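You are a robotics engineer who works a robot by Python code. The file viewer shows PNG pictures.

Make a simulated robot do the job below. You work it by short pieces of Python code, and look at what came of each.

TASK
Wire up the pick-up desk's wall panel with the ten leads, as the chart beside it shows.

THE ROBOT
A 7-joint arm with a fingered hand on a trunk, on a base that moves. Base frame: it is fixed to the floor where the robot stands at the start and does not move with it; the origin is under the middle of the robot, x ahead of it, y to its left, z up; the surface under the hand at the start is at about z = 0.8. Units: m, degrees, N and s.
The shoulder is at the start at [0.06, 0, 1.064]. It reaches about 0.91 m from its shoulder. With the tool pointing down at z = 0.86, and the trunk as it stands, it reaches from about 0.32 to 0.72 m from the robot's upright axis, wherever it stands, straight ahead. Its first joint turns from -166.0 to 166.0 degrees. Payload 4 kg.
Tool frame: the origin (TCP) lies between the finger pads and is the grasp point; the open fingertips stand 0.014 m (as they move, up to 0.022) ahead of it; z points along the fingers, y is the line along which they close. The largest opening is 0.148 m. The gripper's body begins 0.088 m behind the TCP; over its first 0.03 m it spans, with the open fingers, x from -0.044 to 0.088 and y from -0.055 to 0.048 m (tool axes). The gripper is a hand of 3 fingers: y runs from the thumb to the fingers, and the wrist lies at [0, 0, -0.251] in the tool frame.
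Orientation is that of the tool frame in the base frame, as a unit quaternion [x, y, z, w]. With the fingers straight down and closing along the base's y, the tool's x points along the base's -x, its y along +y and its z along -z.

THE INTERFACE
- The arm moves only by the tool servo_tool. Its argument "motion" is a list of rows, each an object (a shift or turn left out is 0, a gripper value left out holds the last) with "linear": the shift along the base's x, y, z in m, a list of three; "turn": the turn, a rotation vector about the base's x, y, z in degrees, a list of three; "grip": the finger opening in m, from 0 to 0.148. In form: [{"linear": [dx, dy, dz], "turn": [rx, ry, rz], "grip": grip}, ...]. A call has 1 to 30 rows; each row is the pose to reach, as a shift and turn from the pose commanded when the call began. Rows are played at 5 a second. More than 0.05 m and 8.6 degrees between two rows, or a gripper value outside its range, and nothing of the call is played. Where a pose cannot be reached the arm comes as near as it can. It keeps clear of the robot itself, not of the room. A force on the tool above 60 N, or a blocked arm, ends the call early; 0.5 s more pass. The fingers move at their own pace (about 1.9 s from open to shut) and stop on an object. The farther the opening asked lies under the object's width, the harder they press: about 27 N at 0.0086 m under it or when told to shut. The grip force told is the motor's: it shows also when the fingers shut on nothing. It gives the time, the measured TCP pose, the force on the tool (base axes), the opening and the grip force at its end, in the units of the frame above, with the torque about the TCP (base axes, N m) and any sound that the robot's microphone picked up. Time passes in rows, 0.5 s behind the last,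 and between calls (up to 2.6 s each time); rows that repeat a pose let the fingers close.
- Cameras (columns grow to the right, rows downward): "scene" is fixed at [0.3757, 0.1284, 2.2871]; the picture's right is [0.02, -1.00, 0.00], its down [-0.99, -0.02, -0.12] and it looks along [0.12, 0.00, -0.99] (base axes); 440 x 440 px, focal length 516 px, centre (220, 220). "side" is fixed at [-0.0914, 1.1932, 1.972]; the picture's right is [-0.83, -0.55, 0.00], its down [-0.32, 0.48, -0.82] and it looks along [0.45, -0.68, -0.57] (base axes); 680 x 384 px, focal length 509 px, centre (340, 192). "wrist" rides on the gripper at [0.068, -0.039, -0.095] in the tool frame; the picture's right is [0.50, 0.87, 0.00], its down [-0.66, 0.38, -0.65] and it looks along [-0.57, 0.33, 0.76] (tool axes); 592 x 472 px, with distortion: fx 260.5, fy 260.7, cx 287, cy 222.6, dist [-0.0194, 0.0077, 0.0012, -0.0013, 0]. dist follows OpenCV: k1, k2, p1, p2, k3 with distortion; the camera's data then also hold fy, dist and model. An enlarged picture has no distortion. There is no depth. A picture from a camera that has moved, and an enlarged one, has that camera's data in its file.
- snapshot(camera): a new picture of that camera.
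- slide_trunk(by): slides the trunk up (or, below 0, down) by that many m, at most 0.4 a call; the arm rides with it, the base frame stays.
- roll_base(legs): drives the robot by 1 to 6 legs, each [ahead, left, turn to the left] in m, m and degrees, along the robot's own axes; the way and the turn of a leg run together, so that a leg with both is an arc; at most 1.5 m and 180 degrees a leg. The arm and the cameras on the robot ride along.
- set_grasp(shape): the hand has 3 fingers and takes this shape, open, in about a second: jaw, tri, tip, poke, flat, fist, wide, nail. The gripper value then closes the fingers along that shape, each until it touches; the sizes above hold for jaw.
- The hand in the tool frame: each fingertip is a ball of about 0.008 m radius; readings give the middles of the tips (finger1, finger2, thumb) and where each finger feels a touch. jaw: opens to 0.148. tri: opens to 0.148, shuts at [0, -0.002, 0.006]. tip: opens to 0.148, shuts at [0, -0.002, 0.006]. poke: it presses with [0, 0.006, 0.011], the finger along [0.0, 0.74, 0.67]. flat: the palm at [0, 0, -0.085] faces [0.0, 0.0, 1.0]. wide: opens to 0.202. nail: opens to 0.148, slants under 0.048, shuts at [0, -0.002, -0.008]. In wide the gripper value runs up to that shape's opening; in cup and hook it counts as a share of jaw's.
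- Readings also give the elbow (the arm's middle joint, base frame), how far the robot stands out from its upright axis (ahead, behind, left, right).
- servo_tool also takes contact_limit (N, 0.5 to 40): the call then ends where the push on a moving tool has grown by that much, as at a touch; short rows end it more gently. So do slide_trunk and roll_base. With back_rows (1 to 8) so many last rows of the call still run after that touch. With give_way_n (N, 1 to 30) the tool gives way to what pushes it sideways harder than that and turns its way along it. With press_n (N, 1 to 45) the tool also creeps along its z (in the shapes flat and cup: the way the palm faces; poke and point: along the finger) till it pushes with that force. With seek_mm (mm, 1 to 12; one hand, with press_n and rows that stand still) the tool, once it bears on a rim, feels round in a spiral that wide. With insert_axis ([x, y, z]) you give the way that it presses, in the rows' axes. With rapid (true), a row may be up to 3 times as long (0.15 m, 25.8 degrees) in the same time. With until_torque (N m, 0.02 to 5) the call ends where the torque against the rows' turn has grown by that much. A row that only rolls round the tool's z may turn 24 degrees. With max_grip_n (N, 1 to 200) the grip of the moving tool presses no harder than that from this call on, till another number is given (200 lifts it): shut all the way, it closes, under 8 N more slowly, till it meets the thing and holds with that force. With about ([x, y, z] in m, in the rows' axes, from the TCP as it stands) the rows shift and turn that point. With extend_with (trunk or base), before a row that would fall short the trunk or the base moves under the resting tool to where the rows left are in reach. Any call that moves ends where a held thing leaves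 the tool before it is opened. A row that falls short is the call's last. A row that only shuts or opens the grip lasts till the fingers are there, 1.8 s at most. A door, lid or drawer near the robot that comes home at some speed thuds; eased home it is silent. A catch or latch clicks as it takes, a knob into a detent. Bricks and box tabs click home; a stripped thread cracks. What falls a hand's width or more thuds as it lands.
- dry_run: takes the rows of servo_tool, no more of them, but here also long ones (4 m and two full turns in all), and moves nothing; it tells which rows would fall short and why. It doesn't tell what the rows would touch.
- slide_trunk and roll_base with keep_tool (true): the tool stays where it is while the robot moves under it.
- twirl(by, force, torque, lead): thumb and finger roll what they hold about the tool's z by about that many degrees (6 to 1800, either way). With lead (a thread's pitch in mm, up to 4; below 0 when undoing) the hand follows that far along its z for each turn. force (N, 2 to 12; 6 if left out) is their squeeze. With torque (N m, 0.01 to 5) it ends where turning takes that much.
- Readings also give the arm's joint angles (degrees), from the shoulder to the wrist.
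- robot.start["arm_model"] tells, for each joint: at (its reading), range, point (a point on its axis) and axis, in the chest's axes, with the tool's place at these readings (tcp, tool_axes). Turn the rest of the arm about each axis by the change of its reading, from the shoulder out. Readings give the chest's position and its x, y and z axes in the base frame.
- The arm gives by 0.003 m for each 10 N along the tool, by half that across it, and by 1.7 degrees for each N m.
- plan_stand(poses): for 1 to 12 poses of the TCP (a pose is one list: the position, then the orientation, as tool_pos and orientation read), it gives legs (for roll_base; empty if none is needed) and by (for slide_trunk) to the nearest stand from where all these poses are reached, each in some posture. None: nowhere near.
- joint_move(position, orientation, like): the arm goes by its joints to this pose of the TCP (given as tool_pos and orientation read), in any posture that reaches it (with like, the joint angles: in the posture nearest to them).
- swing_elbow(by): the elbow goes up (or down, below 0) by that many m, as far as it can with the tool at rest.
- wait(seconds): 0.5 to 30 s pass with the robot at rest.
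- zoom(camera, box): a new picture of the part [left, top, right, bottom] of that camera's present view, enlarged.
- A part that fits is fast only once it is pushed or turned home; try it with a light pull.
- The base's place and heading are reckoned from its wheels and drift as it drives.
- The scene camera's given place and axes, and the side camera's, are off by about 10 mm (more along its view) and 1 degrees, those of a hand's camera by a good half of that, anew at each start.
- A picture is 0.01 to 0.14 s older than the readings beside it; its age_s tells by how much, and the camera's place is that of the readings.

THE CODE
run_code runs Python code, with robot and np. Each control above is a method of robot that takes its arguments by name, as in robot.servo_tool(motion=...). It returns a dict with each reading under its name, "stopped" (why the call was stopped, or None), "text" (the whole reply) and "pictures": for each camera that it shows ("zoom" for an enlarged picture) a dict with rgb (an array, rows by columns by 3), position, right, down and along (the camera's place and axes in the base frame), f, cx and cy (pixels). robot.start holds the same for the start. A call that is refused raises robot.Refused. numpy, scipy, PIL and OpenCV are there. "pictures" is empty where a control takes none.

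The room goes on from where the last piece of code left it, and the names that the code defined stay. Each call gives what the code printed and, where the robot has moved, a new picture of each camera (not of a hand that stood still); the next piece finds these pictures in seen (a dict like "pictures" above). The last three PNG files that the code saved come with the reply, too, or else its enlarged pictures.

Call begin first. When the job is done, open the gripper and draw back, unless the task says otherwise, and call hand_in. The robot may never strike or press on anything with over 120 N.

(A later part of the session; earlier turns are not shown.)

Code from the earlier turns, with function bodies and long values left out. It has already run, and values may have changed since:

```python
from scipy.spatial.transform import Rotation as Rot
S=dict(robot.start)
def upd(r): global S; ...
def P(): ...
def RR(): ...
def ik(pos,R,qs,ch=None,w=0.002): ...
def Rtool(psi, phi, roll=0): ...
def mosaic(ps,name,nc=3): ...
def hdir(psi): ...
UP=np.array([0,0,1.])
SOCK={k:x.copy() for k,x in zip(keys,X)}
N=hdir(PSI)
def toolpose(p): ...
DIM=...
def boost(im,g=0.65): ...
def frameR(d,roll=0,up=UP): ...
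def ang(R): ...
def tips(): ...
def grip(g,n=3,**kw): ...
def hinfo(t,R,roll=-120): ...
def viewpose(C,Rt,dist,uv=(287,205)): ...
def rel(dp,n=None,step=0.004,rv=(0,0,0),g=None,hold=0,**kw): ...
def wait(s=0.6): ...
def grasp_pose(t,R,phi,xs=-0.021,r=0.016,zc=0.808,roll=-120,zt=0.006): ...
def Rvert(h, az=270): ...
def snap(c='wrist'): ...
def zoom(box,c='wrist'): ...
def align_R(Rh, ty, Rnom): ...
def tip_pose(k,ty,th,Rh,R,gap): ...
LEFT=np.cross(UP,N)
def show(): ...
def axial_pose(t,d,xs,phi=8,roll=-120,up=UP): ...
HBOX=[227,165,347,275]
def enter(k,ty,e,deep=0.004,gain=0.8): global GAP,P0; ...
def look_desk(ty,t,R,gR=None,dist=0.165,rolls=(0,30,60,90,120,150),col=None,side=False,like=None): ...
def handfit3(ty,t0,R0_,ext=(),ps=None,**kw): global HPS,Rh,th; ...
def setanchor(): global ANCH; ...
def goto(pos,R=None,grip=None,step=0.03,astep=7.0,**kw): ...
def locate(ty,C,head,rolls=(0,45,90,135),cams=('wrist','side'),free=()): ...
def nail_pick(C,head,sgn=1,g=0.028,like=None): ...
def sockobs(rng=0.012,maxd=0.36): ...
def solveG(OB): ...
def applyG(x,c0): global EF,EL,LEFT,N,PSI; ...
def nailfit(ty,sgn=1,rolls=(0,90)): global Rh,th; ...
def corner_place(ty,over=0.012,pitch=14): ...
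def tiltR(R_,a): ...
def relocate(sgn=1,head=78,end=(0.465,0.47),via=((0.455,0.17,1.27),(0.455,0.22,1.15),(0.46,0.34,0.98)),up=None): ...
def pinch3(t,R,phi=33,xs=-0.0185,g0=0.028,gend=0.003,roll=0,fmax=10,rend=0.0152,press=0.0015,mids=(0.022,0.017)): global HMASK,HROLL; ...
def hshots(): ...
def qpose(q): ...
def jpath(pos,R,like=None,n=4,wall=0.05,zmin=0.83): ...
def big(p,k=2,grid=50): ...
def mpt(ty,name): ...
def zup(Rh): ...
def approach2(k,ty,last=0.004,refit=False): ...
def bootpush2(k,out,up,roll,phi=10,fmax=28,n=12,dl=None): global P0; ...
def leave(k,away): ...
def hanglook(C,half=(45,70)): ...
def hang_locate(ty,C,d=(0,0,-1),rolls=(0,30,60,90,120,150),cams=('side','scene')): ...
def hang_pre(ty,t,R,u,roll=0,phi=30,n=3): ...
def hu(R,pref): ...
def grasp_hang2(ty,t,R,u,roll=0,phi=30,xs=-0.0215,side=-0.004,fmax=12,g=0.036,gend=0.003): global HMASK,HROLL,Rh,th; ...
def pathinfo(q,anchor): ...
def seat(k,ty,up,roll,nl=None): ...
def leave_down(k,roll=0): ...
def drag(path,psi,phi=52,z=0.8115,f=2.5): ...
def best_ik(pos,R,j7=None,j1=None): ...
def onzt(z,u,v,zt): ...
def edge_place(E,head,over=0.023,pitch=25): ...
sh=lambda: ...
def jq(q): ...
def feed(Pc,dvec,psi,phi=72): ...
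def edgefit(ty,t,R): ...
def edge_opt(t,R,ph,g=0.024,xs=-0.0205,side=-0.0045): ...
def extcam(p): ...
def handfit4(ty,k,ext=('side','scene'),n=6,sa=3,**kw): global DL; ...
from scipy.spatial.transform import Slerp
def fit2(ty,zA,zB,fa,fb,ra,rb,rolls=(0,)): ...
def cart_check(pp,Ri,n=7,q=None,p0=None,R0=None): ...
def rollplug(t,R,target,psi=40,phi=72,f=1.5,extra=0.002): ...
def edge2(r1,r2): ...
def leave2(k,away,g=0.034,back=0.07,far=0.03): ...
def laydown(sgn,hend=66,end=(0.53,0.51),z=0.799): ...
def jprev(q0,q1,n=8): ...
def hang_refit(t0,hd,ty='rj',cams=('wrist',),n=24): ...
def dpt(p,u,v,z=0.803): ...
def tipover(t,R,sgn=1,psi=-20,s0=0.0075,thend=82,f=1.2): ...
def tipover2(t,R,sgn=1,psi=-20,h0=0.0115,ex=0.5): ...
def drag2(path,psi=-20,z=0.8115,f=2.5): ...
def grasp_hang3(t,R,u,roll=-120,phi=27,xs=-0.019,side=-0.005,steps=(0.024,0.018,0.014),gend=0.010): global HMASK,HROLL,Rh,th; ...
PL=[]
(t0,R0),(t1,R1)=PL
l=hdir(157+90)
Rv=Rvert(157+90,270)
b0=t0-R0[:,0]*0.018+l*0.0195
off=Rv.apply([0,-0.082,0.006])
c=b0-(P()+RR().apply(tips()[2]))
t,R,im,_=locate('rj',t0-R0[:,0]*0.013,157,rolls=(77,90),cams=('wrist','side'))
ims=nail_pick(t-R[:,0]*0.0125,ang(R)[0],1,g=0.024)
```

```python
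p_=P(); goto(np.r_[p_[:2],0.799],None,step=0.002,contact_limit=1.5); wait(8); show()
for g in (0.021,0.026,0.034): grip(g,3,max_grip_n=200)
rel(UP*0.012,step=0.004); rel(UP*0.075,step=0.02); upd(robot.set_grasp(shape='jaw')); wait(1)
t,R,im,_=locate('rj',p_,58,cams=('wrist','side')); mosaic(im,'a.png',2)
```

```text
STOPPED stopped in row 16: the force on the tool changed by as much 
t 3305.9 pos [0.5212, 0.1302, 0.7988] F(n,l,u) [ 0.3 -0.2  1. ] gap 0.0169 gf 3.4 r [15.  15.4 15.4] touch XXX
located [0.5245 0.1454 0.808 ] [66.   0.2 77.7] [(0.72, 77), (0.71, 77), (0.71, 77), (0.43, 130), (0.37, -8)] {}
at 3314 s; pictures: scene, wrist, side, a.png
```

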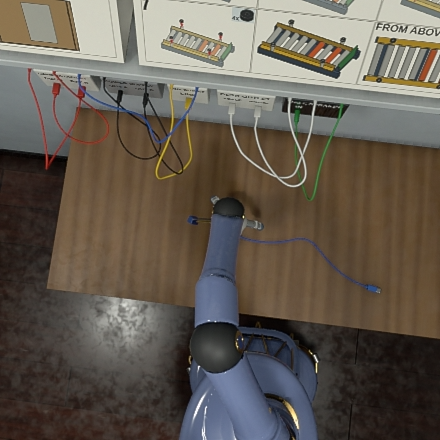

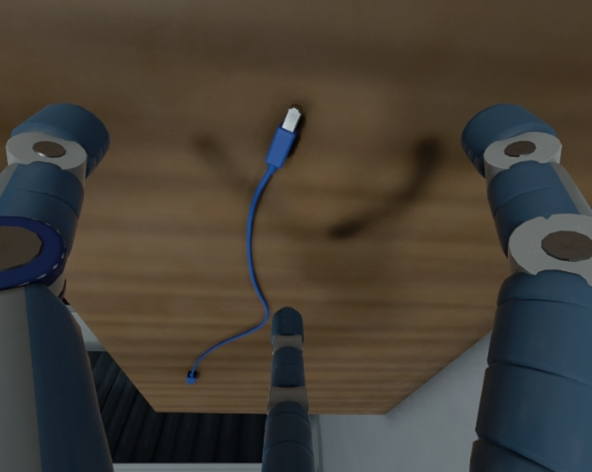

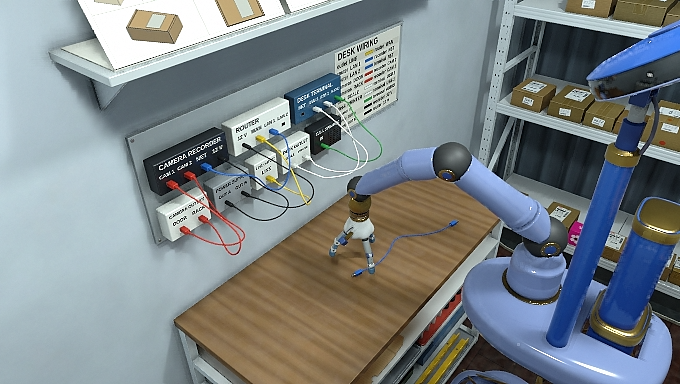

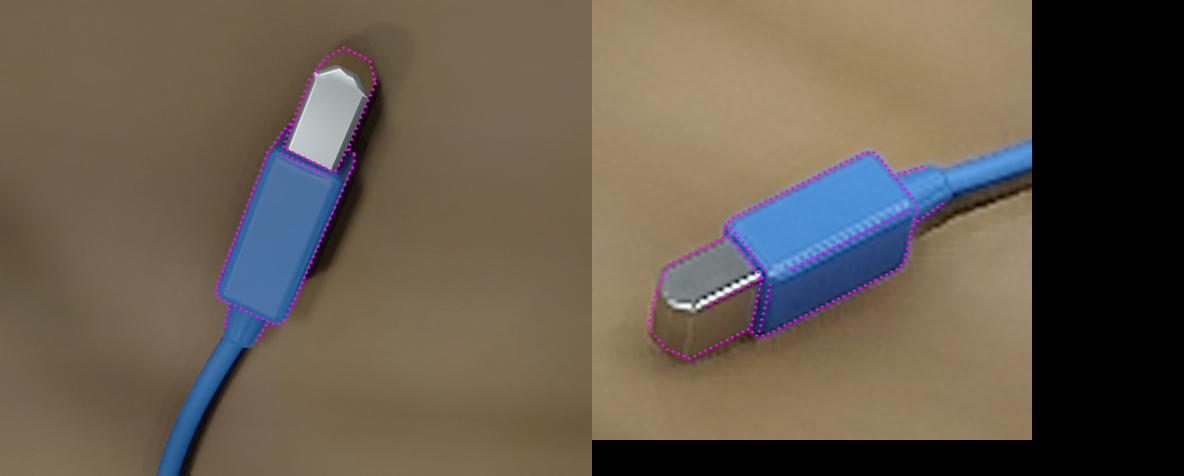

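```python
head=ang(R)[0]; print(S['joint angles'])
for ro in (0,-120):
    gp,gR=grasp_pose(t,R,33,xs=-0.0185,r=0.019,roll=ro)
    for like in ([15,55,0,110,90,60,20+ro],[15,55,0,110,-90,-60,-160-ro*2]):
        q,e_,a_=ik(gp,gR,like); print(ro,'pinch',q.round(0),round(e_,4))
    for o in (-0.25,-0.02):
        fp,fR=axial_pose(SOCK['LAN2'],N,o,30,ro,-LEFT)
        for like in ([0,20,0,90,90,40,ro],[0,20,0,90,-90,-40,ro+180],[0,20,0,90,90,40,ro+120]):
            q,e_,a_=ik(fp,fR,like); print(ro,'LAN2',o,q.round(0),round(e_,4))
```

```text
[-34.4, 45.6, -27.0, 91.1, 25.0, 49.1, 23.5]
0 pinch [ 22. 117.  35.  56.  84. 114.  -5.] 0.0381
0 pinch [  20.  117.   34.   50.  -93. -114. -171.] 0.0416
0 LAN2 -0.25 [108. -71.  93.  54. 163. -91. 148.] 0.0
0 LAN2 -0.25 [ -49.   48.  -10.   54.  103. -114.  170.] 0.0
0 LAN2 -0.25 [ -53.   49.  -19.   54.  109. -111.  169.] 0.0
0 LAN2 -0.02 [-27.  80. 108.  13. 160.  94. -38.] 0.051
0 LAN2 -0.02 [-27.  75.  68.  13.  20. -94. 146.] 0.051
0 LAN2 -0.02 [-35.  72. -21.  13. 107. -86. 150.] 0.051
-120 pinch [-12.  87.   6.  30.   0. 114. -66.] 0.06
-120 pinch [ -17.   87.  -13.   30. -163. -114.  108.] 0.0592
-120 LAN2 -0.25 [ 16.  80.  62.  58.  80. 114. -39.] 0.0
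-120 LAN2 -0.25 [  16.   80.   62.   58. -100. -114.  141.] 0.0
-120 LAN2 -0.25 [ 16.  80.  62.  58.  80. 114. -39.] 0.0
-120 LAN2 -0.02 [ -1.  90.  43.  13. 113.  95.  -9.] 0.0699
-120 LAN2 -0.02 [ -1.  90.  46.  13. -70. -95. 171.] 0.0699
-120 LAN2 -0.02 [ -1.  90.  39.  13. 117.  95.  -9.] 0.0699
at 3314 s; pictures: none, as the robot has not moved
```

```python
print(robot.start['arm_model'].keys() if hasattr(robot.start['arm_model'],'keys') else robot.start['arm_model'])
print(qpose(np.array(S['joint angles']))[0],P(),np.degrees((qpose(np.array(S['joint angles']))[1]*RR().inv()).magnitude()))
```

```text
dict_keys(['at', 'range', 'point', 'axis', 'slides', 'tcp', 'tool_axes'])
[0.5212 0.1293 0.8877] [0.5217 0.1286 0.8868] 104.73373419759598
at 3314 s; pictures: none, as the robot has not moved
```

```python
A_=np.array(robot.start['arm_model']['tool_axes'],float)
for cand in (A_,A_.T):
    R0=cand; er=np.degrees((qpose(np.array(S['joint angles']))[1]*RR().inv()).magnitude()); print(er)
    if er<2: break
import types,dis
def gl(code):
    s={i.argval for i in dis.get_instructions(code) if i.opname=='LOAD_GLOBAL'}
    for c_ in code.co_consts:
        if isinstance(c_,types.CodeType): s|=gl(c_)
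    return s
G_={}
for n_,f_ in list(globals().items()):
    if isinstance(f_,types.FunctionType):
        for g_ in gl(f_.__code__):
            if g_ in globals() and not callable(globals()[g_]) and not isinstance(globals()[g_],types.ModuleType): G_.setdefault(g_,[]).append(n_)
print({a_:b_[:3] for a_,b_ in G_.items()})
```

```text
0.1602776138378066
{'S': ['P', 'RR', 'brief'], 'robot': ['goto', 'dry', 'snap'], 'QR': ['goto', 'ik'], 'Ee': ['sh'], 'QA': ['fk'], 'QP': ['fk'], 'R0': ['fk'], 'q0': ['fk'], 'T0': ['fk'], 'SSZ': ['sock_kernel', 'mouth'], 'UP': ['find_sock', 'fingerpt', 'look_desk'], 'SK': ['find_sock'], 'VIEWS': ['collect', 'ba'], 'SOCK0': ['collect', 'ba'], 'STYPE': ['collect', 'f', 'camshift'], 'THUMBS': ['collect'], 'OBS': ['collect'], 'N': ['collect', 'f', 'show'], 'FM': ['collect', 'f', 'camshift'], 'keys': ['ba'], 'CDR': ['fix'], 'CDT': ['fix'], 'FM2': ['f', 'camshift'], 'SOCK': ['f', 'tip_pose', 'measure'], 'USED': ['f', 'camshift', 'sockobs'], 'TC': ['toolpose', 'lookpose', 'rayT'], 'RC': ['toolpose', 'lookpose', 'rayT'], 'wr': ['rayT'], 'ZD': ['fitplug', 'desk_clear', 'dclear'], 'LEFT': ['show', 'measure', 'seat_prior'], 'BLUE': ['fmask'], 'DIM': ['handfit', 'look_desk', 'clickinit'], 'HMASK': ['handfit', 'handfit2', 'handviews'], 'CAMFIX': ['fixc', 'camfit', 'applyG'], 'DL': ['extcam', 'handfit4'], 'PSI': ['measure', 'seatfit', 'insock'], 'Rh': ['measure', 'grasp_hang', 'handfit2'], 'HROLL': ['measure', 'handfit2', 'handfit3'], 'th': ['measure', 'grasp_hang', 'handfit2'], 'P0': ['depth', 'push', 'bootpush2'], 'HBOX': ['handfit2', 'handviews', 'grasp_hang3'], 'GAP': ['enter'], 'ANCH': ['anchor_prior'], 'EF': ['dclear', 'applyG'], 'EL': ['dclear', 'applyG', 'edgefit'], 'PV': ['applyG'], 'Cc': ['corner_place']}
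at 3314 s; pictures: none, as the robot has not moved
```

```python
for ro in (0,-120):
    gp,gR=grasp_pose(t,R,33,xs=-0.0185,r=0.019,roll=ro)
    for like in ([15,55,0,110,90,60,20+ro],[15,55,0,110,-90,-60,-160-ro*2]):
        q,e_,a_=ik(gp,gR,like); print(ro,'pinch',q.round(0),round(e_,4))
    for o in (-0.25,-0.02):
        fp,fR=axial_pose(SOCK['LAN2'],N,o,30,ro,-LEFT)
        for like in ([0,20,0,90,90,40,ro+120],[0,20,0,90,-90,-40,-ro-60]):
            q,e_,a_=ik(fp,fR,like); print(ro,'LAN2',o,q.round(0),round(e_,4))
```

```text
0 pinch [  9.  59.   1. 105.  88.  55.  20.] 0.0
0 pinch [   9.   59.    1.  105.  -92.  -55. -160.] 0.0
0 LAN2 -0.25 [ -3.  -5.   8. 133. 153.  42. 112.] 0.0
0 LAN2 -0.25 [ -3.  -5.   8. 133. -27. -42. -68.] 0.0
0 LAN2 -0.02 [ -3.  30.   3.  85. 135.  33. 128.] 0.0
0 LAN2 -0.02 [ -3.  30.   3.  85. -45. -33. -52.] 0.0
-120 pinch [   9.   59.    1.  105.   88.   55. -100.] 0.0
-120 pinch [  9.  59.   1. 105. -92. -55.  80.] 0.0
-120 LAN2 -0.25 [ -3.  -5.   8. 133. 153.  42.  -8.] 0.0
-120 LAN2 -0.25 [-11.  -5.   0. 133. -27. -41. 171.] 0.0
-120 LAN2 -0.02 [ -3.  30.   3.  85. 135.  33.   8.] 0.0
-120 LAN2 -0.02 [ 29.  41.  54.  85. -31. -18. 147.] 0.0
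at 3314 s; pictures: none, as the robot has not moved
```

```python
gR=Rtool(head,33,-120); vp=viewpose(t-R[:,0]*0.012,gR,0.165)
grip(0.06,3,max_grip_n=200); goto(np.array([0.48,0.11,0.93]),RR(),step=0.02)
q,e_,a_=ik(vp+UP*0.07,gR,[9,45,1,110,88,55,-100]); jprev(np.array(S['joint angles']),q,6)
jpath(vp+UP*0.07,gR,like=q,n=4)
t,R,ims,z=look_desk('rj',t,R,gR,rolls=(78,),side=True); mosaic(ims,'a.png',2); print(S['joint angles'])
```

```text
[-37.  35. -29. 102.  22.  49.  23.] tcp [0.479 0.111 0.93 ] cam [0.482 0.19  1.025] w [0.478 0.112 1.181]
[-27.  37. -24. 104.  34.  51.  -0.] tcp [0.457 0.116 0.904] cam [0.454 0.173 1.013] w [0.474 0.066 1.15 ]
[-18.  38. -18. 107.  46.  53. -24.] tcp [0.447 0.124 0.892] cam [0.433 0.154 1.01 ] w [0.463 0.022 1.121]
[ -8.  39. -13. 110.  58.  55. -47.] tcp [0.45  0.13  0.891] cam [0.417 0.132 1.01 ] w [ 0.447 -0.018  1.095]
[  1.  41.  -7. 113.  70.  57. -70.] tcp [0.465 0.126 0.9  ] cam [0.407 0.108 1.007] w [ 0.426 -0.053  1.072]
[ 11.  42.  -2. 116.  82.  59. -93.] tcp [0.487 0.109 0.915] cam [0.402 0.084 1.   ] w [ 0.402 -0.083  1.052]
jpath [11.2, 41.9, -0.8, 115.5, 81.2, 58.2, -93.0] 0.238 0.861
desk fit [0.5227 0.1463 0.808 ] [66.4  0.6 78.7] [(0.63, 78)]
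[12.5, 52.4, 0.6, 112.5, 85.3, 56.4, -101.7]
at 3324 s; pictures: scene, wrist, side, a.png
```

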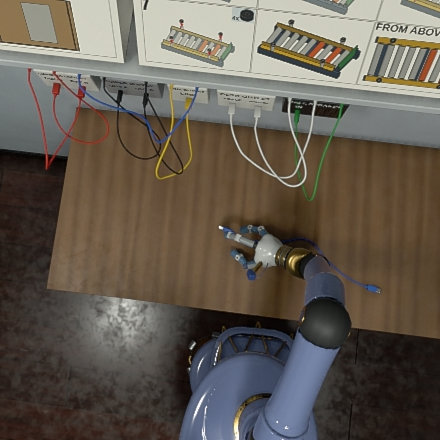

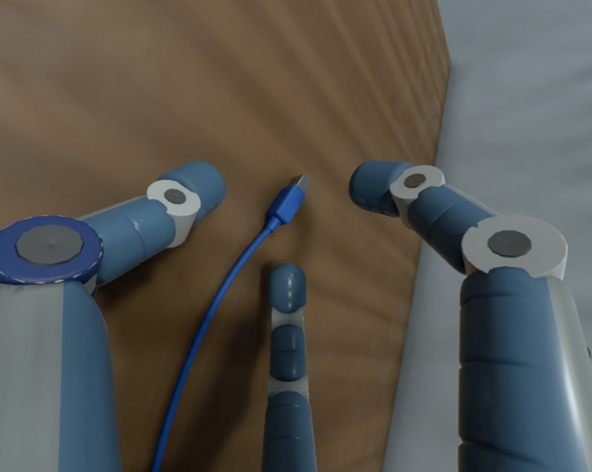

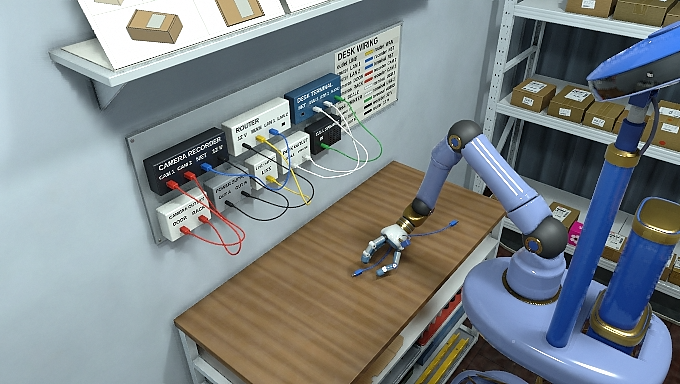

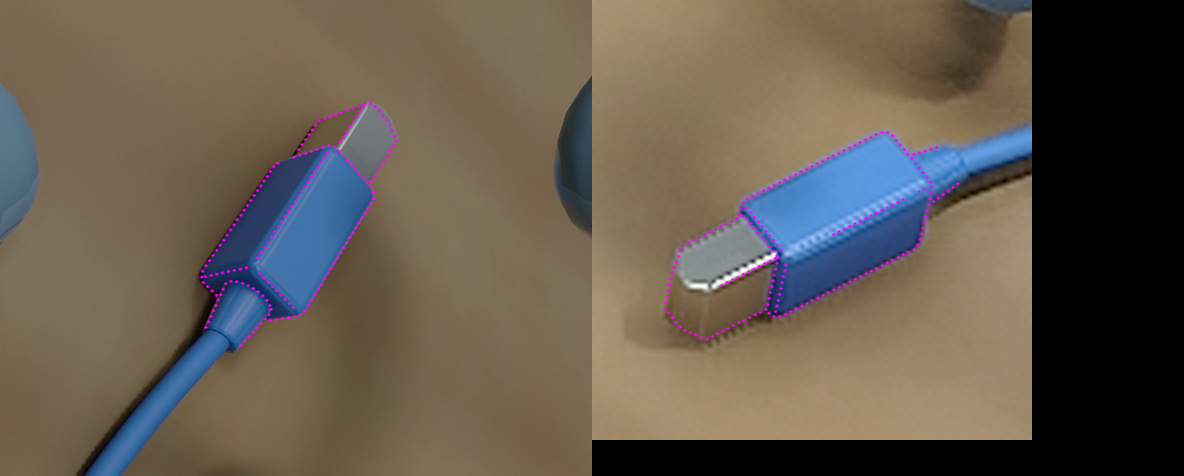

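```python
gp,gR=pinch3(t,R,g0=0.034,gend=0.005,roll=-120,fmax=10,rend=0.0165,press=0.0005,mids=(0.028,0.022))
wait(0.5); tp,Rt=toolpose(snap()); th,Rh=Rt.T@(t-tp),Rt.T@frameR(R[:,0],88); print(hinfo(th,Rh,-120))
rel(UP*0.005,step=0.001); rel(UP*0.006,step=0.002); wait(3); show()
r=handfit3('rj',th,Rh,ext=('side',),n=8,sa=5,st=0.0015); mosaic(r,'a.png',2)
```

```text
STOPPED stopped in row 6: the force on the tool changed by as much a
t 3328.5 pos [0.5135, 0.1287, 0.8226] F(n,l,u) [-0.1 -0.   2.1] gap 0.0342 gf 0.1 r [24.6 24.9 24.8] touch -XX
  stopped: stopped in row 6: the force on the tool changed by as much as was aske
  desk vs plan 0.3
STOPPED stopped in row 3: the held thing left the tool; the commande
STOPPED stopped in row 2: the held thing left the tool; the commande
t 3332.0 pos [0.5163, 0.1282, 0.8196] F(n,l,u) [-0.3 -0.5  2. ] gap 0.0221 gf 0.0 r [18.3 19.  18.7] touch --X
t 3333.8 pos [0.5154, 0.1285, 0.8173] F(n,l,u) [0.1 0.4 0.9] gap 0.0126 gf 9.8 r [ 7.4 12.8 11.8] touch XXX
front(fwd,left,up) [21.09 -0.22  1.69] yaw,tilt,roll [-0.  33.5 87.9]
t 3339.5 pos [0.516, 0.1305, 0.8297] F(n,l,u) [ 0.  -0.1 -0.3] gap 0.0124 gf 9.8 r [ 5.7 13.7 12.8] touch XXX
    front(fwd,left,up) [22.66  0.11  0.74] yaw,tilt,roll [ 3.3 32.3 86.9] 0.58 [array([-0.1, -1.1])]
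    front(fwd,left,up) [22.65  0.1   0.71] yaw,tilt,roll [ 3.2 32.1 87. ] 0.58 [array([-0.1, -1.1])]
    front(fwd,left,up) [22.9  -0.06  0.62] yaw,tilt,roll [ 3.3 32.2 87. ] 0.55 [array([ 0.2, -1.2])]
at 3339 s; pictures: scene, wrist, side, a.png
```

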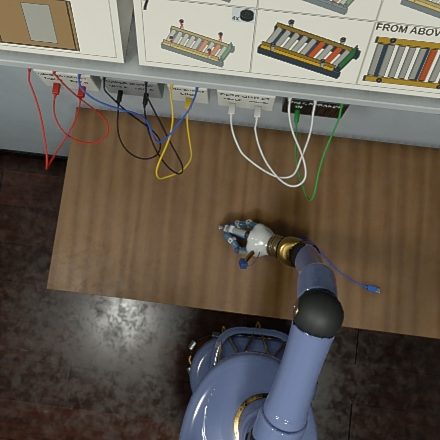

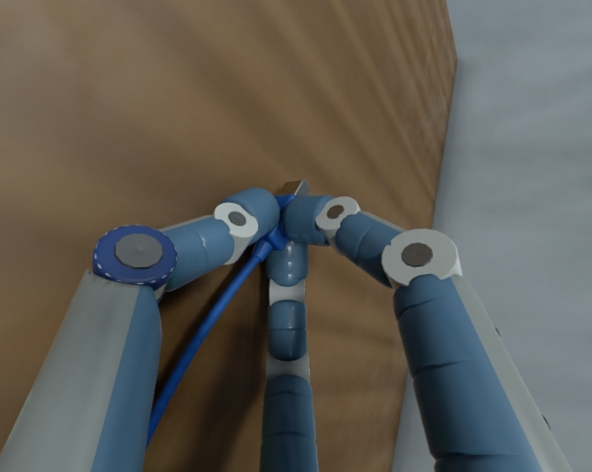

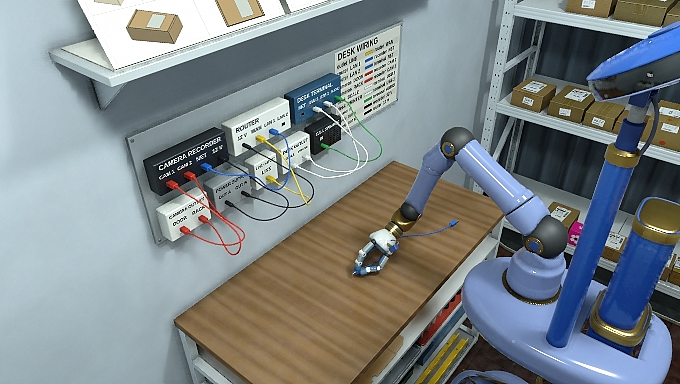

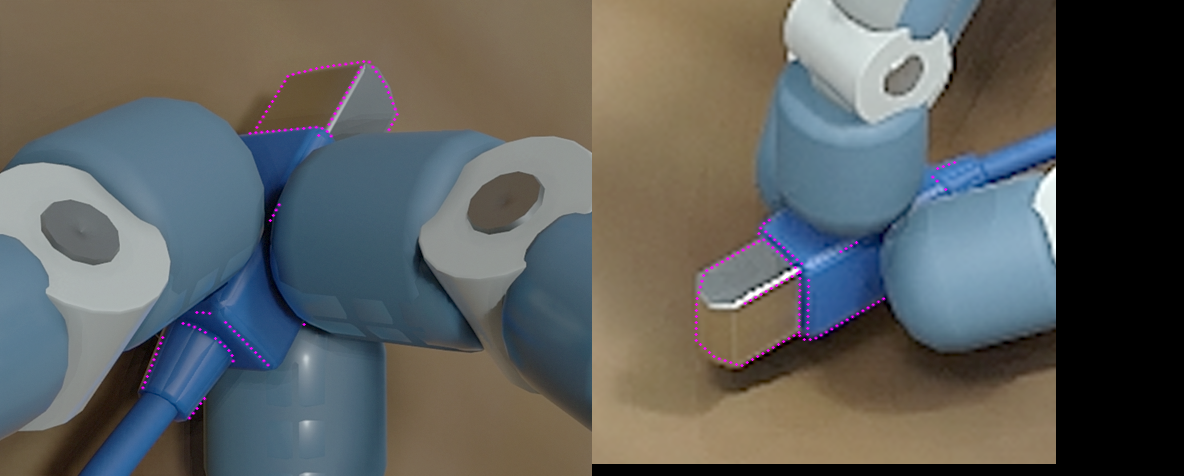

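```python
k='LAN2'; setanchor()
goto(np.array([0.49,0.12,0.98]),gR,step=0.008); show()
Rn=axial_pose(SOCK[k],N,0,32,-120,-LEFT)[1]; Ri=align_R(Rh,'rj',Rn)
p1=tip_pose(k,'rj',th,Rh,Ri,0.23)+UP*0.04-LEFT*0.01; q1,e_,a_=ik(p1,Ri,[-3,-5,8,133,153,42,-8]); jprev(np.array(S['joint angles']),q1)
cart_check(tip_pose(k,'rj',th,Rh,Ri,0.0),Ri,5,q1,p1,Ri)
```

```text
t 3343.9 pos [0.4889, 0.1186, 0.9792] F(n,l,u) [ 0.3 -1.  -0.6] gap 0.0131 gf 10.1 r [ 4.6 12.2 12.7] touch XXX
[ 11.  33.   1. 116.  76.  59. -83.] tcp [0.488 0.119 0.977] cam [0.403 0.092 1.062] w [ 0.404 -0.075  1.114]
[  9.  26.   1. 118.  84.  55. -69.] tcp [0.515 0.127 1.025] cam [0.433 0.111 1.116] w [ 0.399 -0.056  1.152]
[  7.  20.   1. 120.  92.  52. -56.] tcp [0.534 0.134 1.076] cam [0.457 0.122 1.171] w [ 0.389 -0.038  1.187]
[  5.  14.   1. 122. 101.  49. -42.] tcp [0.546 0.14  1.128] cam [0.474 0.125 1.227] w [ 0.375 -0.019  1.221]
[  3.   8.   1. 124. 109.  46. -28.] tcp [0.549 0.144 1.18 ] cam [0.481 0.119 1.279] w [ 0.358 -0.002  1.252]
[  1.   1.   2. 125. 117.  42. -14.] tcp [0.545 0.147 1.23 ] cam [0.479 0.107 1.326] w [0.337 0.015 1.28 ]
[ -2.  -5.   2. 127. 125.  39.  -0.] tcp [0.533 0.148 1.277] cam [0.467 0.089 1.363] w [0.313 0.03  1.305]
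[ -4. -11.   2. 129. 133.  36.  13.] tcp [0.515 0.148 1.32 ] cam [0.448 0.07  1.389] w [0.287 0.043 1.327]
[ -4. -11.   2. 129. 133.  36.  13.] 0.0 w [0.29 0.04 1.33] c [0.45 0.07 1.39]
[ -3.  -1.   2. 120. 134.  37.  11.] 0.0 w [0.34 0.04 1.32] c [0.51 0.07 1.38]
[ -3.   9.   1. 110. 133.  37.  12.] 0.0 w [0.4  0.03 1.31] c [0.56 0.06 1.37]
[ -3.  19.   2.  99. 131.  36.  14.] 0.0 w [0.46 0.03 1.3 ] c [0.62 0.05 1.36]
[ -2.  29.   2.  85. 126.  34.  19.] 0.0 w [0.52 0.02 1.29] c [0.68 0.05 1.35]
at 3344 s; pictures: scene, wrist, side
```

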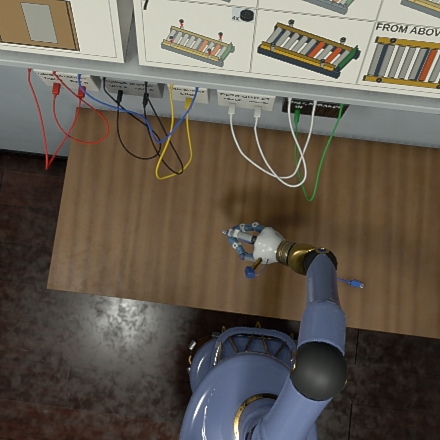

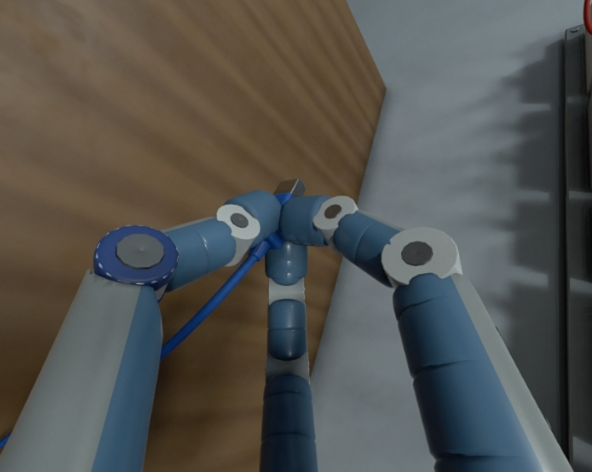

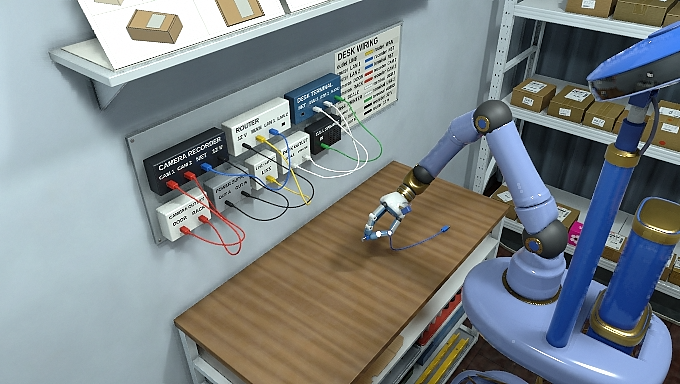

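```python
sl=Slerp([0,1],Rot.concatenate([gR,Ri]))
goto(np.array([0.50,0.135,1.15]),sl(0.5),step=0.008,astep=3); show()
goto(p1,Ri,step=0.008,astep=3); wait(2); show(); print(S['joint angles'])
r=handfit3('rj',th,Rh,ext=('side','scene'),n=8,sa=5,st=0.0015); mosaic(r,'a.png',3)
```

```text
t 3349.0 pos [0.4999, 0.1364, 1.1509] F(n,l,u) [-0.1  0.2  0.6] gap 0.0131 gf 9.8 r [ 3.7 12.2 12.7] touch XXX
t 3355.8 pos [0.5155, 0.1472, 1.3195] F(n,l,u) [ 0.  -0.  -0.4] gap 0.0127 gf 10.3 r [ 4.5 12.1 10.7] touch XXX
[9.3, -11.2, 13.1, 129.3, 132.0, 38.5, 15.5]
    front(fwd,left,up) [22.51  2.43 -1.06] yaw,tilt,roll [ 5.5 21.3 89.3] 0.51 [array([ 0.6, -0.2]), array([1.4, 0.1])]
    front(fwd,left,up) [22.51  2.45 -1.03] yaw,tilt,roll [ 5.6 21.4 89.1] 0.49 [array([ 0.6, -0.3]), array([1.4, 0. ])]
    front(fwd,left,up) [22.67  2.36 -1.01] yaw,tilt,roll [ 6.3 21.6 88.1] 0.46 [array([ 0.3, -0.2]), array([ 1.4, -0.1])]
at 3356 s; pictures: scene, wrist, side, a.png
```

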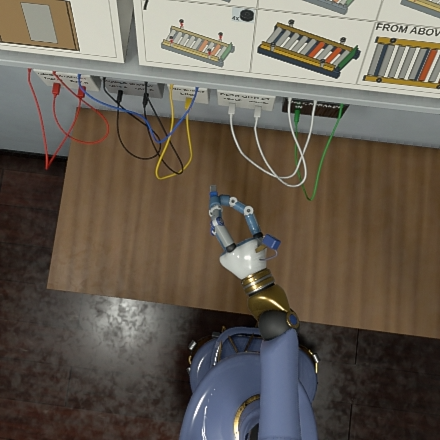

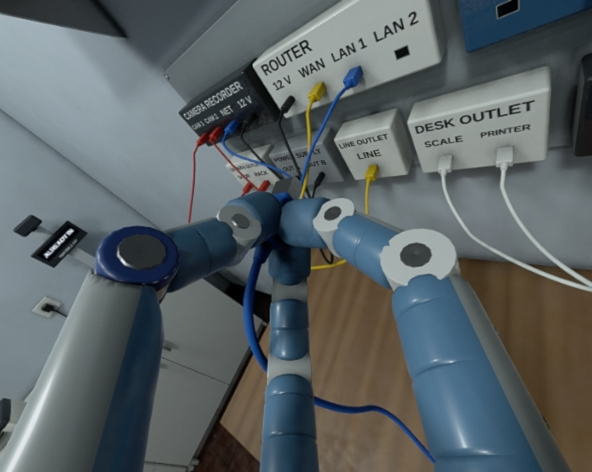

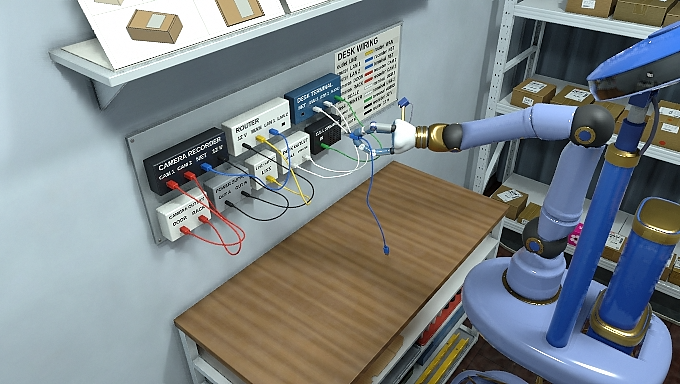

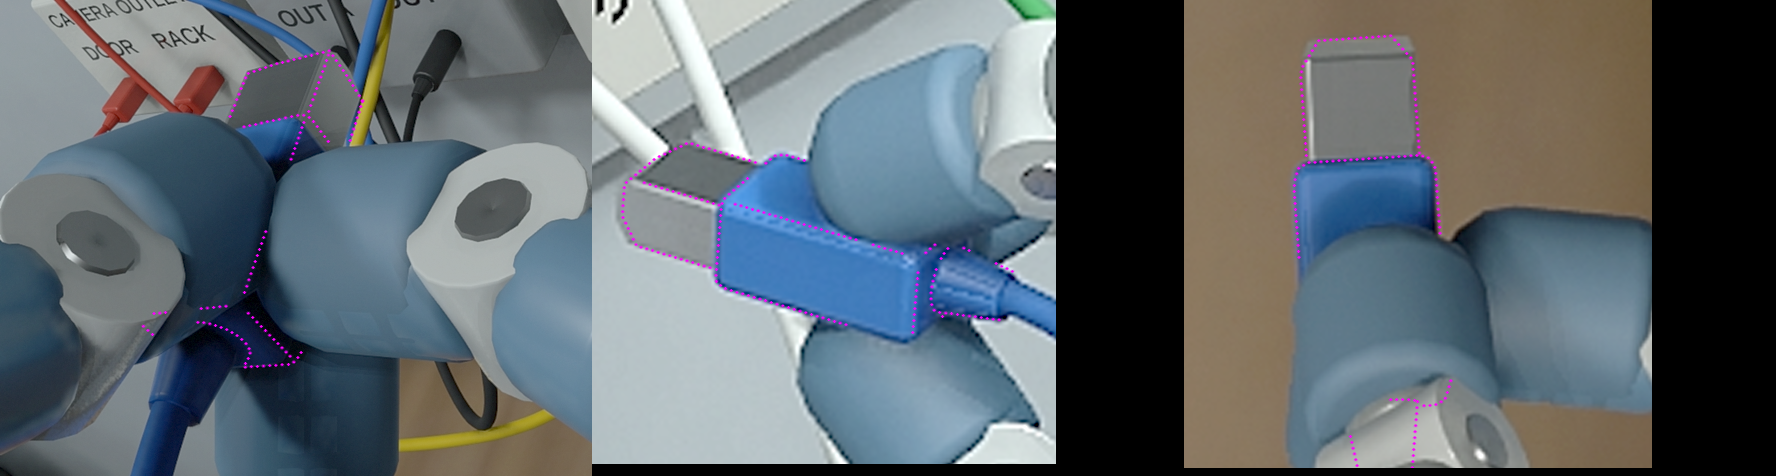

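```python
setanchor(); Ri=align_R(Rh,'rj',RR())
goto(tip_pose(k,'rj',th,Rh,Ri,0.15)+UP*0.02,Ri,step=0.008,astep=2,contact_limit=4); show()
goto(tip_pose(k,'rj',th,Rh,Ri,0.06),Ri,step=0.008,contact_limit=4); wait(1.5); show(); print(S['joint angles'])
r=handfit4('rj',k,ext=('side','scene')); mosaic(r,'a.png',3)
```

```text
near joint limit [  8.2   0.9  22.1 118.2 164.7  24.6 -16. ]
t 3362.4 pos [0.5953, 0.1483, 1.2993] F(n,l,u) [ 0.9 -0.5  0. ] gap 0.0127 gf 9.8 r [ 4.5 12.1 10.7] touch XXX
  near joint limit [ -5.   16.    6.7 102.4 158.6  23.8 -12.5]
t 3368.2 pos [0.6835, 0.1366, 1.278] F(n,l,u) [-0.   0.3 -0.2] gap 0.0126 gf 10.3 r [ 4.5 11.9 10.7] touch XXX
[-5.0, 16.0, 6.7, 102.4, 158.7, 23.9, -12.6]
DL [-0.5  0.4 -0. ] ['LAN2', 'TNET']
    front(fwd,left,up) [23.39  2.11 -1.93] yaw,tilt,roll [ 7.4 19.8 88.9] 0.41 [array([ 0.3, -0.4]), array([ 1.2, -0.4])]
    front(fwd,left,up) [23.37  2.12 -1.93] yaw,tilt,roll [ 7.3 19.7 89. ] 0.41 [array([ 0.3, -0.4]), array([ 1.2, -0.4])]
    front(fwd,left,up) [23.37  2.12 -1.93] yaw,tilt,roll [ 7.4 19.7 88.9] 0.41 [array([ 0.3, -0.4]), array([ 1.2, -0.4])]
at 3368 s; pictures: scene, wrist, side, a.png
```

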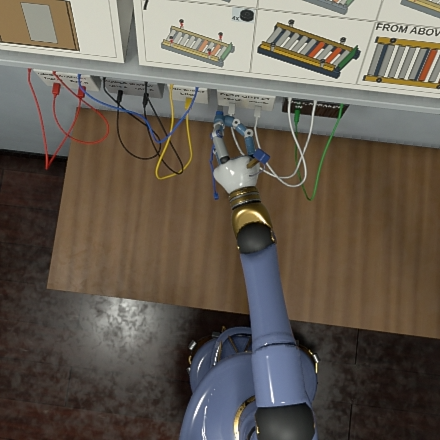

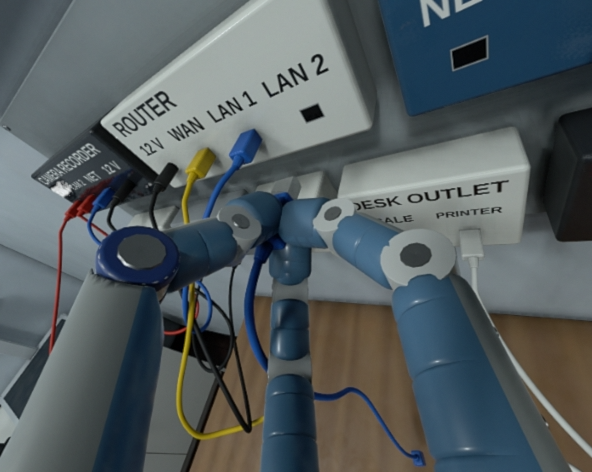

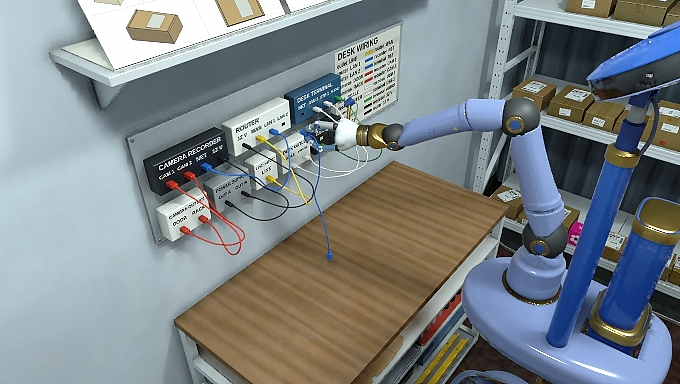

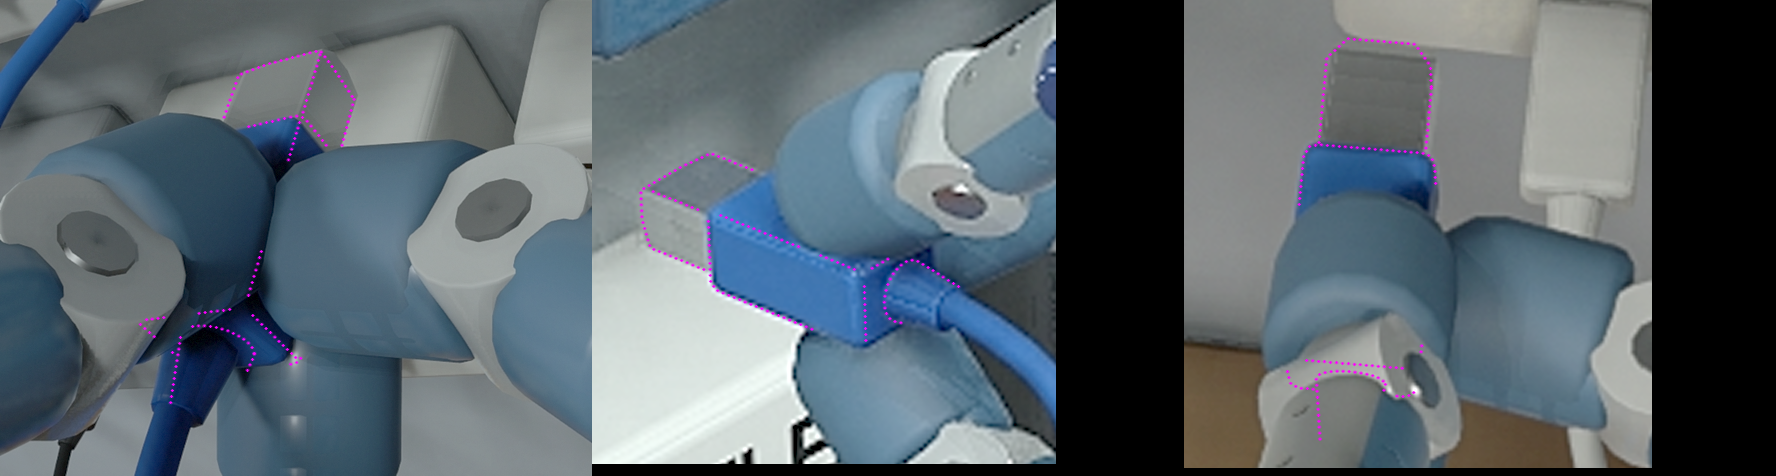

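```python
setanchor(); Ri=align_R(Rh,'rj',RR())
goto(tip_pose(k,'rj',th,Rh,Ri,0.035),Ri,step=0.006,astep=2,contact_limit=4); wait(1.0); show(); print(S['joint angles'])
DIM['rj']['nl']=0.0145
r=handfit4('rj',k,ext=('side','scene'),n=10); DIM['rj']['nl']=0.0132; mosaic(r,'a.png',3)
```

```text
near joint limit [-10.   19.2   1.5  96.2 159.5  19.4 -11.1]
t 3371.8 pos [0.7084, 0.1343, 1.28] F(n,l,u) [-0.  -0.2 -0.3] gap 0.0126 gf 10.3 r [ 4.5 11.9 10.7] touch XXX
[-9.9, 19.2, 1.5, 96.1, 159.4, 19.4, -11.0]
DL [-0.6  0.7  0.7] ['LAN2', 'TNET']
    front(fwd,left,up) [23.09  2.06 -2.43] yaw,tilt,roll [ 5.2 21.7 87.1] 0.55 [array([-0.2, -0.1]), array([ 0.3, -0.3])]
    front(fwd,left,up) [23.11  2.04 -2.43] yaw,tilt,roll [ 5.3 21.6 87.1] 0.54 [array([-0.2, -0.1]), array([ 0.3, -0.3])]
    front(fwd,left,up) [23.11  2.03 -2.44] yaw,tilt,roll [ 5.3 21.6 87.1] 0.54 [array([-0.2, -0.1]), array([ 0.3, -0.3])]
at 3372 s; pictures: scene, wrist, side, a.png
```

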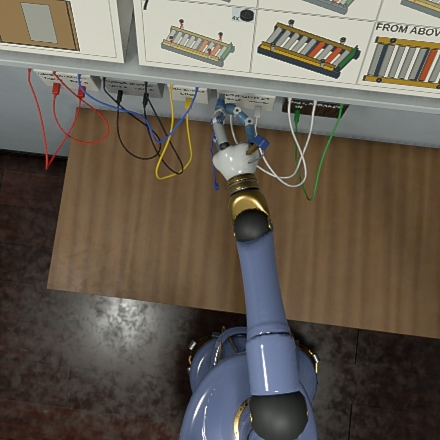

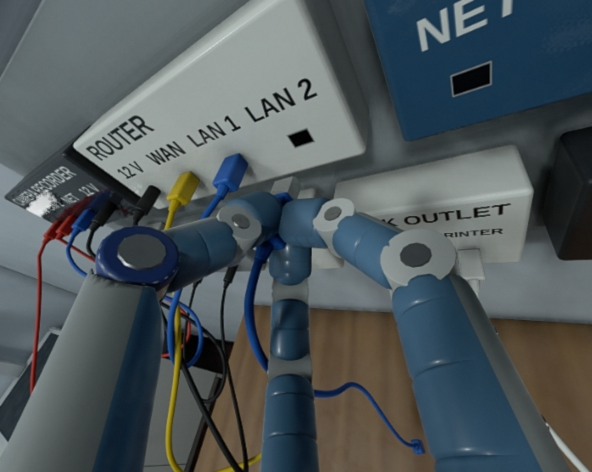

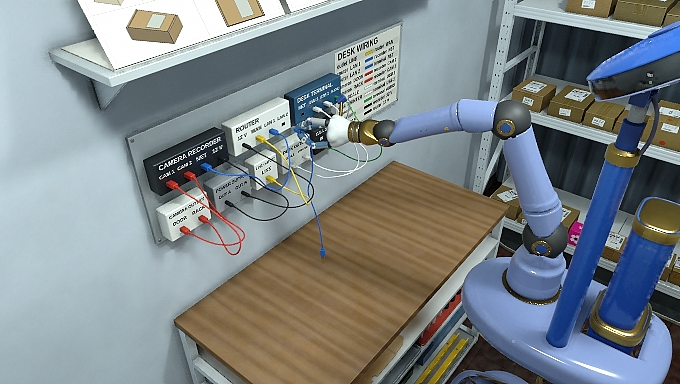

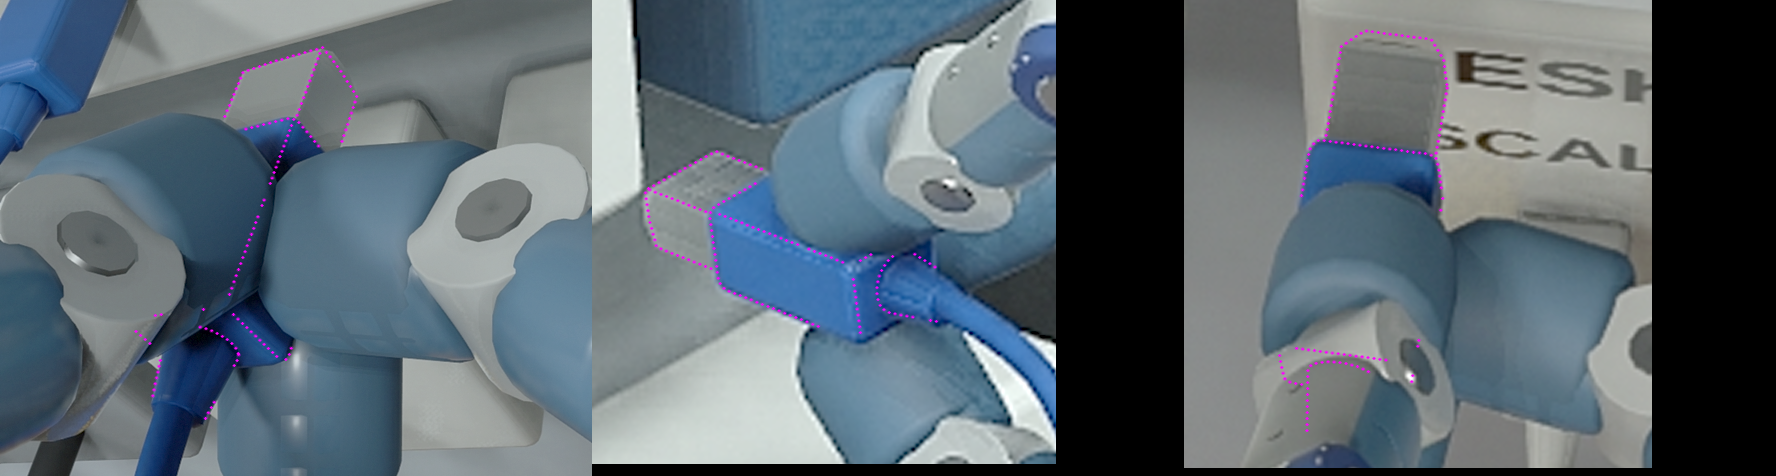

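```python
DIM['rj']['nl']=0.0145; setanchor()
e,ims=approach2(k,'rj',last=0.004); show(); print(S['joint angles']); mosaic(ims,'a.png',1)
```

```text
LAN2: cam [-0.5  1.  -0.9] ['TNET'] 1.88 | err n,l,u [15.96  1.5   0.29] | plug ypr [   0.1   -0.3 -179.7] | fit 0.00 front(fwd,left,up) [23.09  2.06 -2.43] yaw,tilt,roll [ 5.2 21.7 87.1] gap 0.0126
LAN2: cam [-0.4  0.6 -0.2] ['TNET'] 1.23 | err n,l,u [ 3.75 -0.38 -0.4 ] | plug ypr [ -0.2   0.1 179.8] | fit 0.00 front(fwd,left,up) [23.09  2.06 -2.43] yaw,tilt,roll [ 5.2 21.7 87.1] gap 0.0126
t 3376.8 pos [0.738, 0.1289, 1.279] F(n,l,u) [ 0.2  0.2 -0.6] gap 0.0126 gf 10.4 r [ 4.5 11.9 10.7] touch XXX
[-5.7, 24.9, 4.8, 90.1, 153.1, 22.6, -5.1]
at 3377 s; pictures: scene, wrist, side, a.png
```

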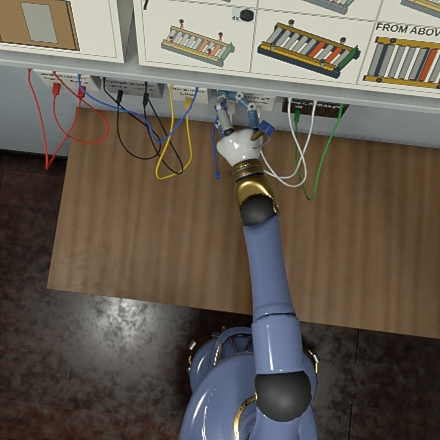

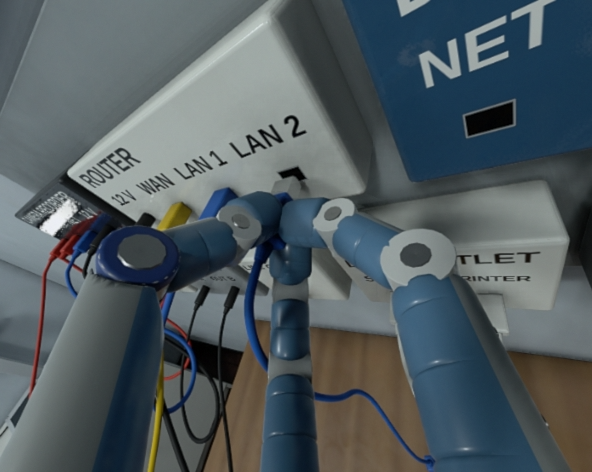

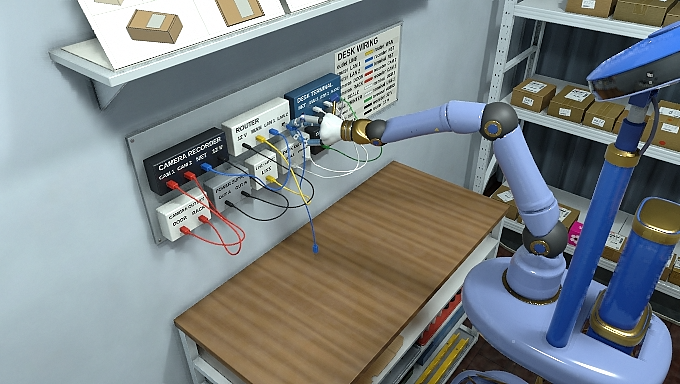

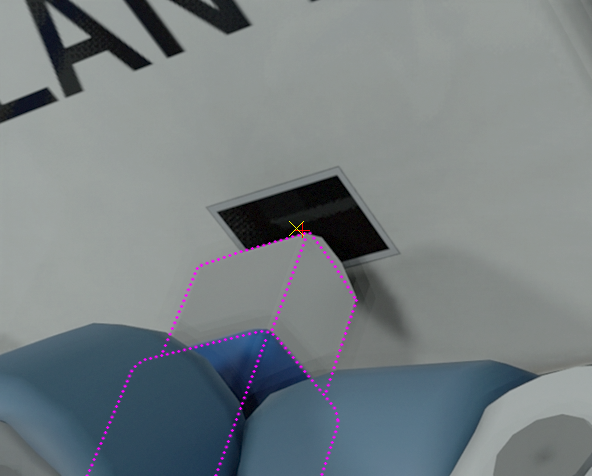

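```python
ok=enter(k,'rj',e,deep=0.005)
z=zoom(HBOX); mosaic([boost(z['rgb'])],'a.png',1)
```

```text
t 3380.9 pos [0.745, 0.1277, 1.2795] F(n,l,u) [-2.2  0.  -0.4] gap 0.0126 gf 9.8 r [ 4.5 11.9 10.7] touch XXX
adv 3.3
at 3381 s; pictures: scene, wrist, side, a.png
```

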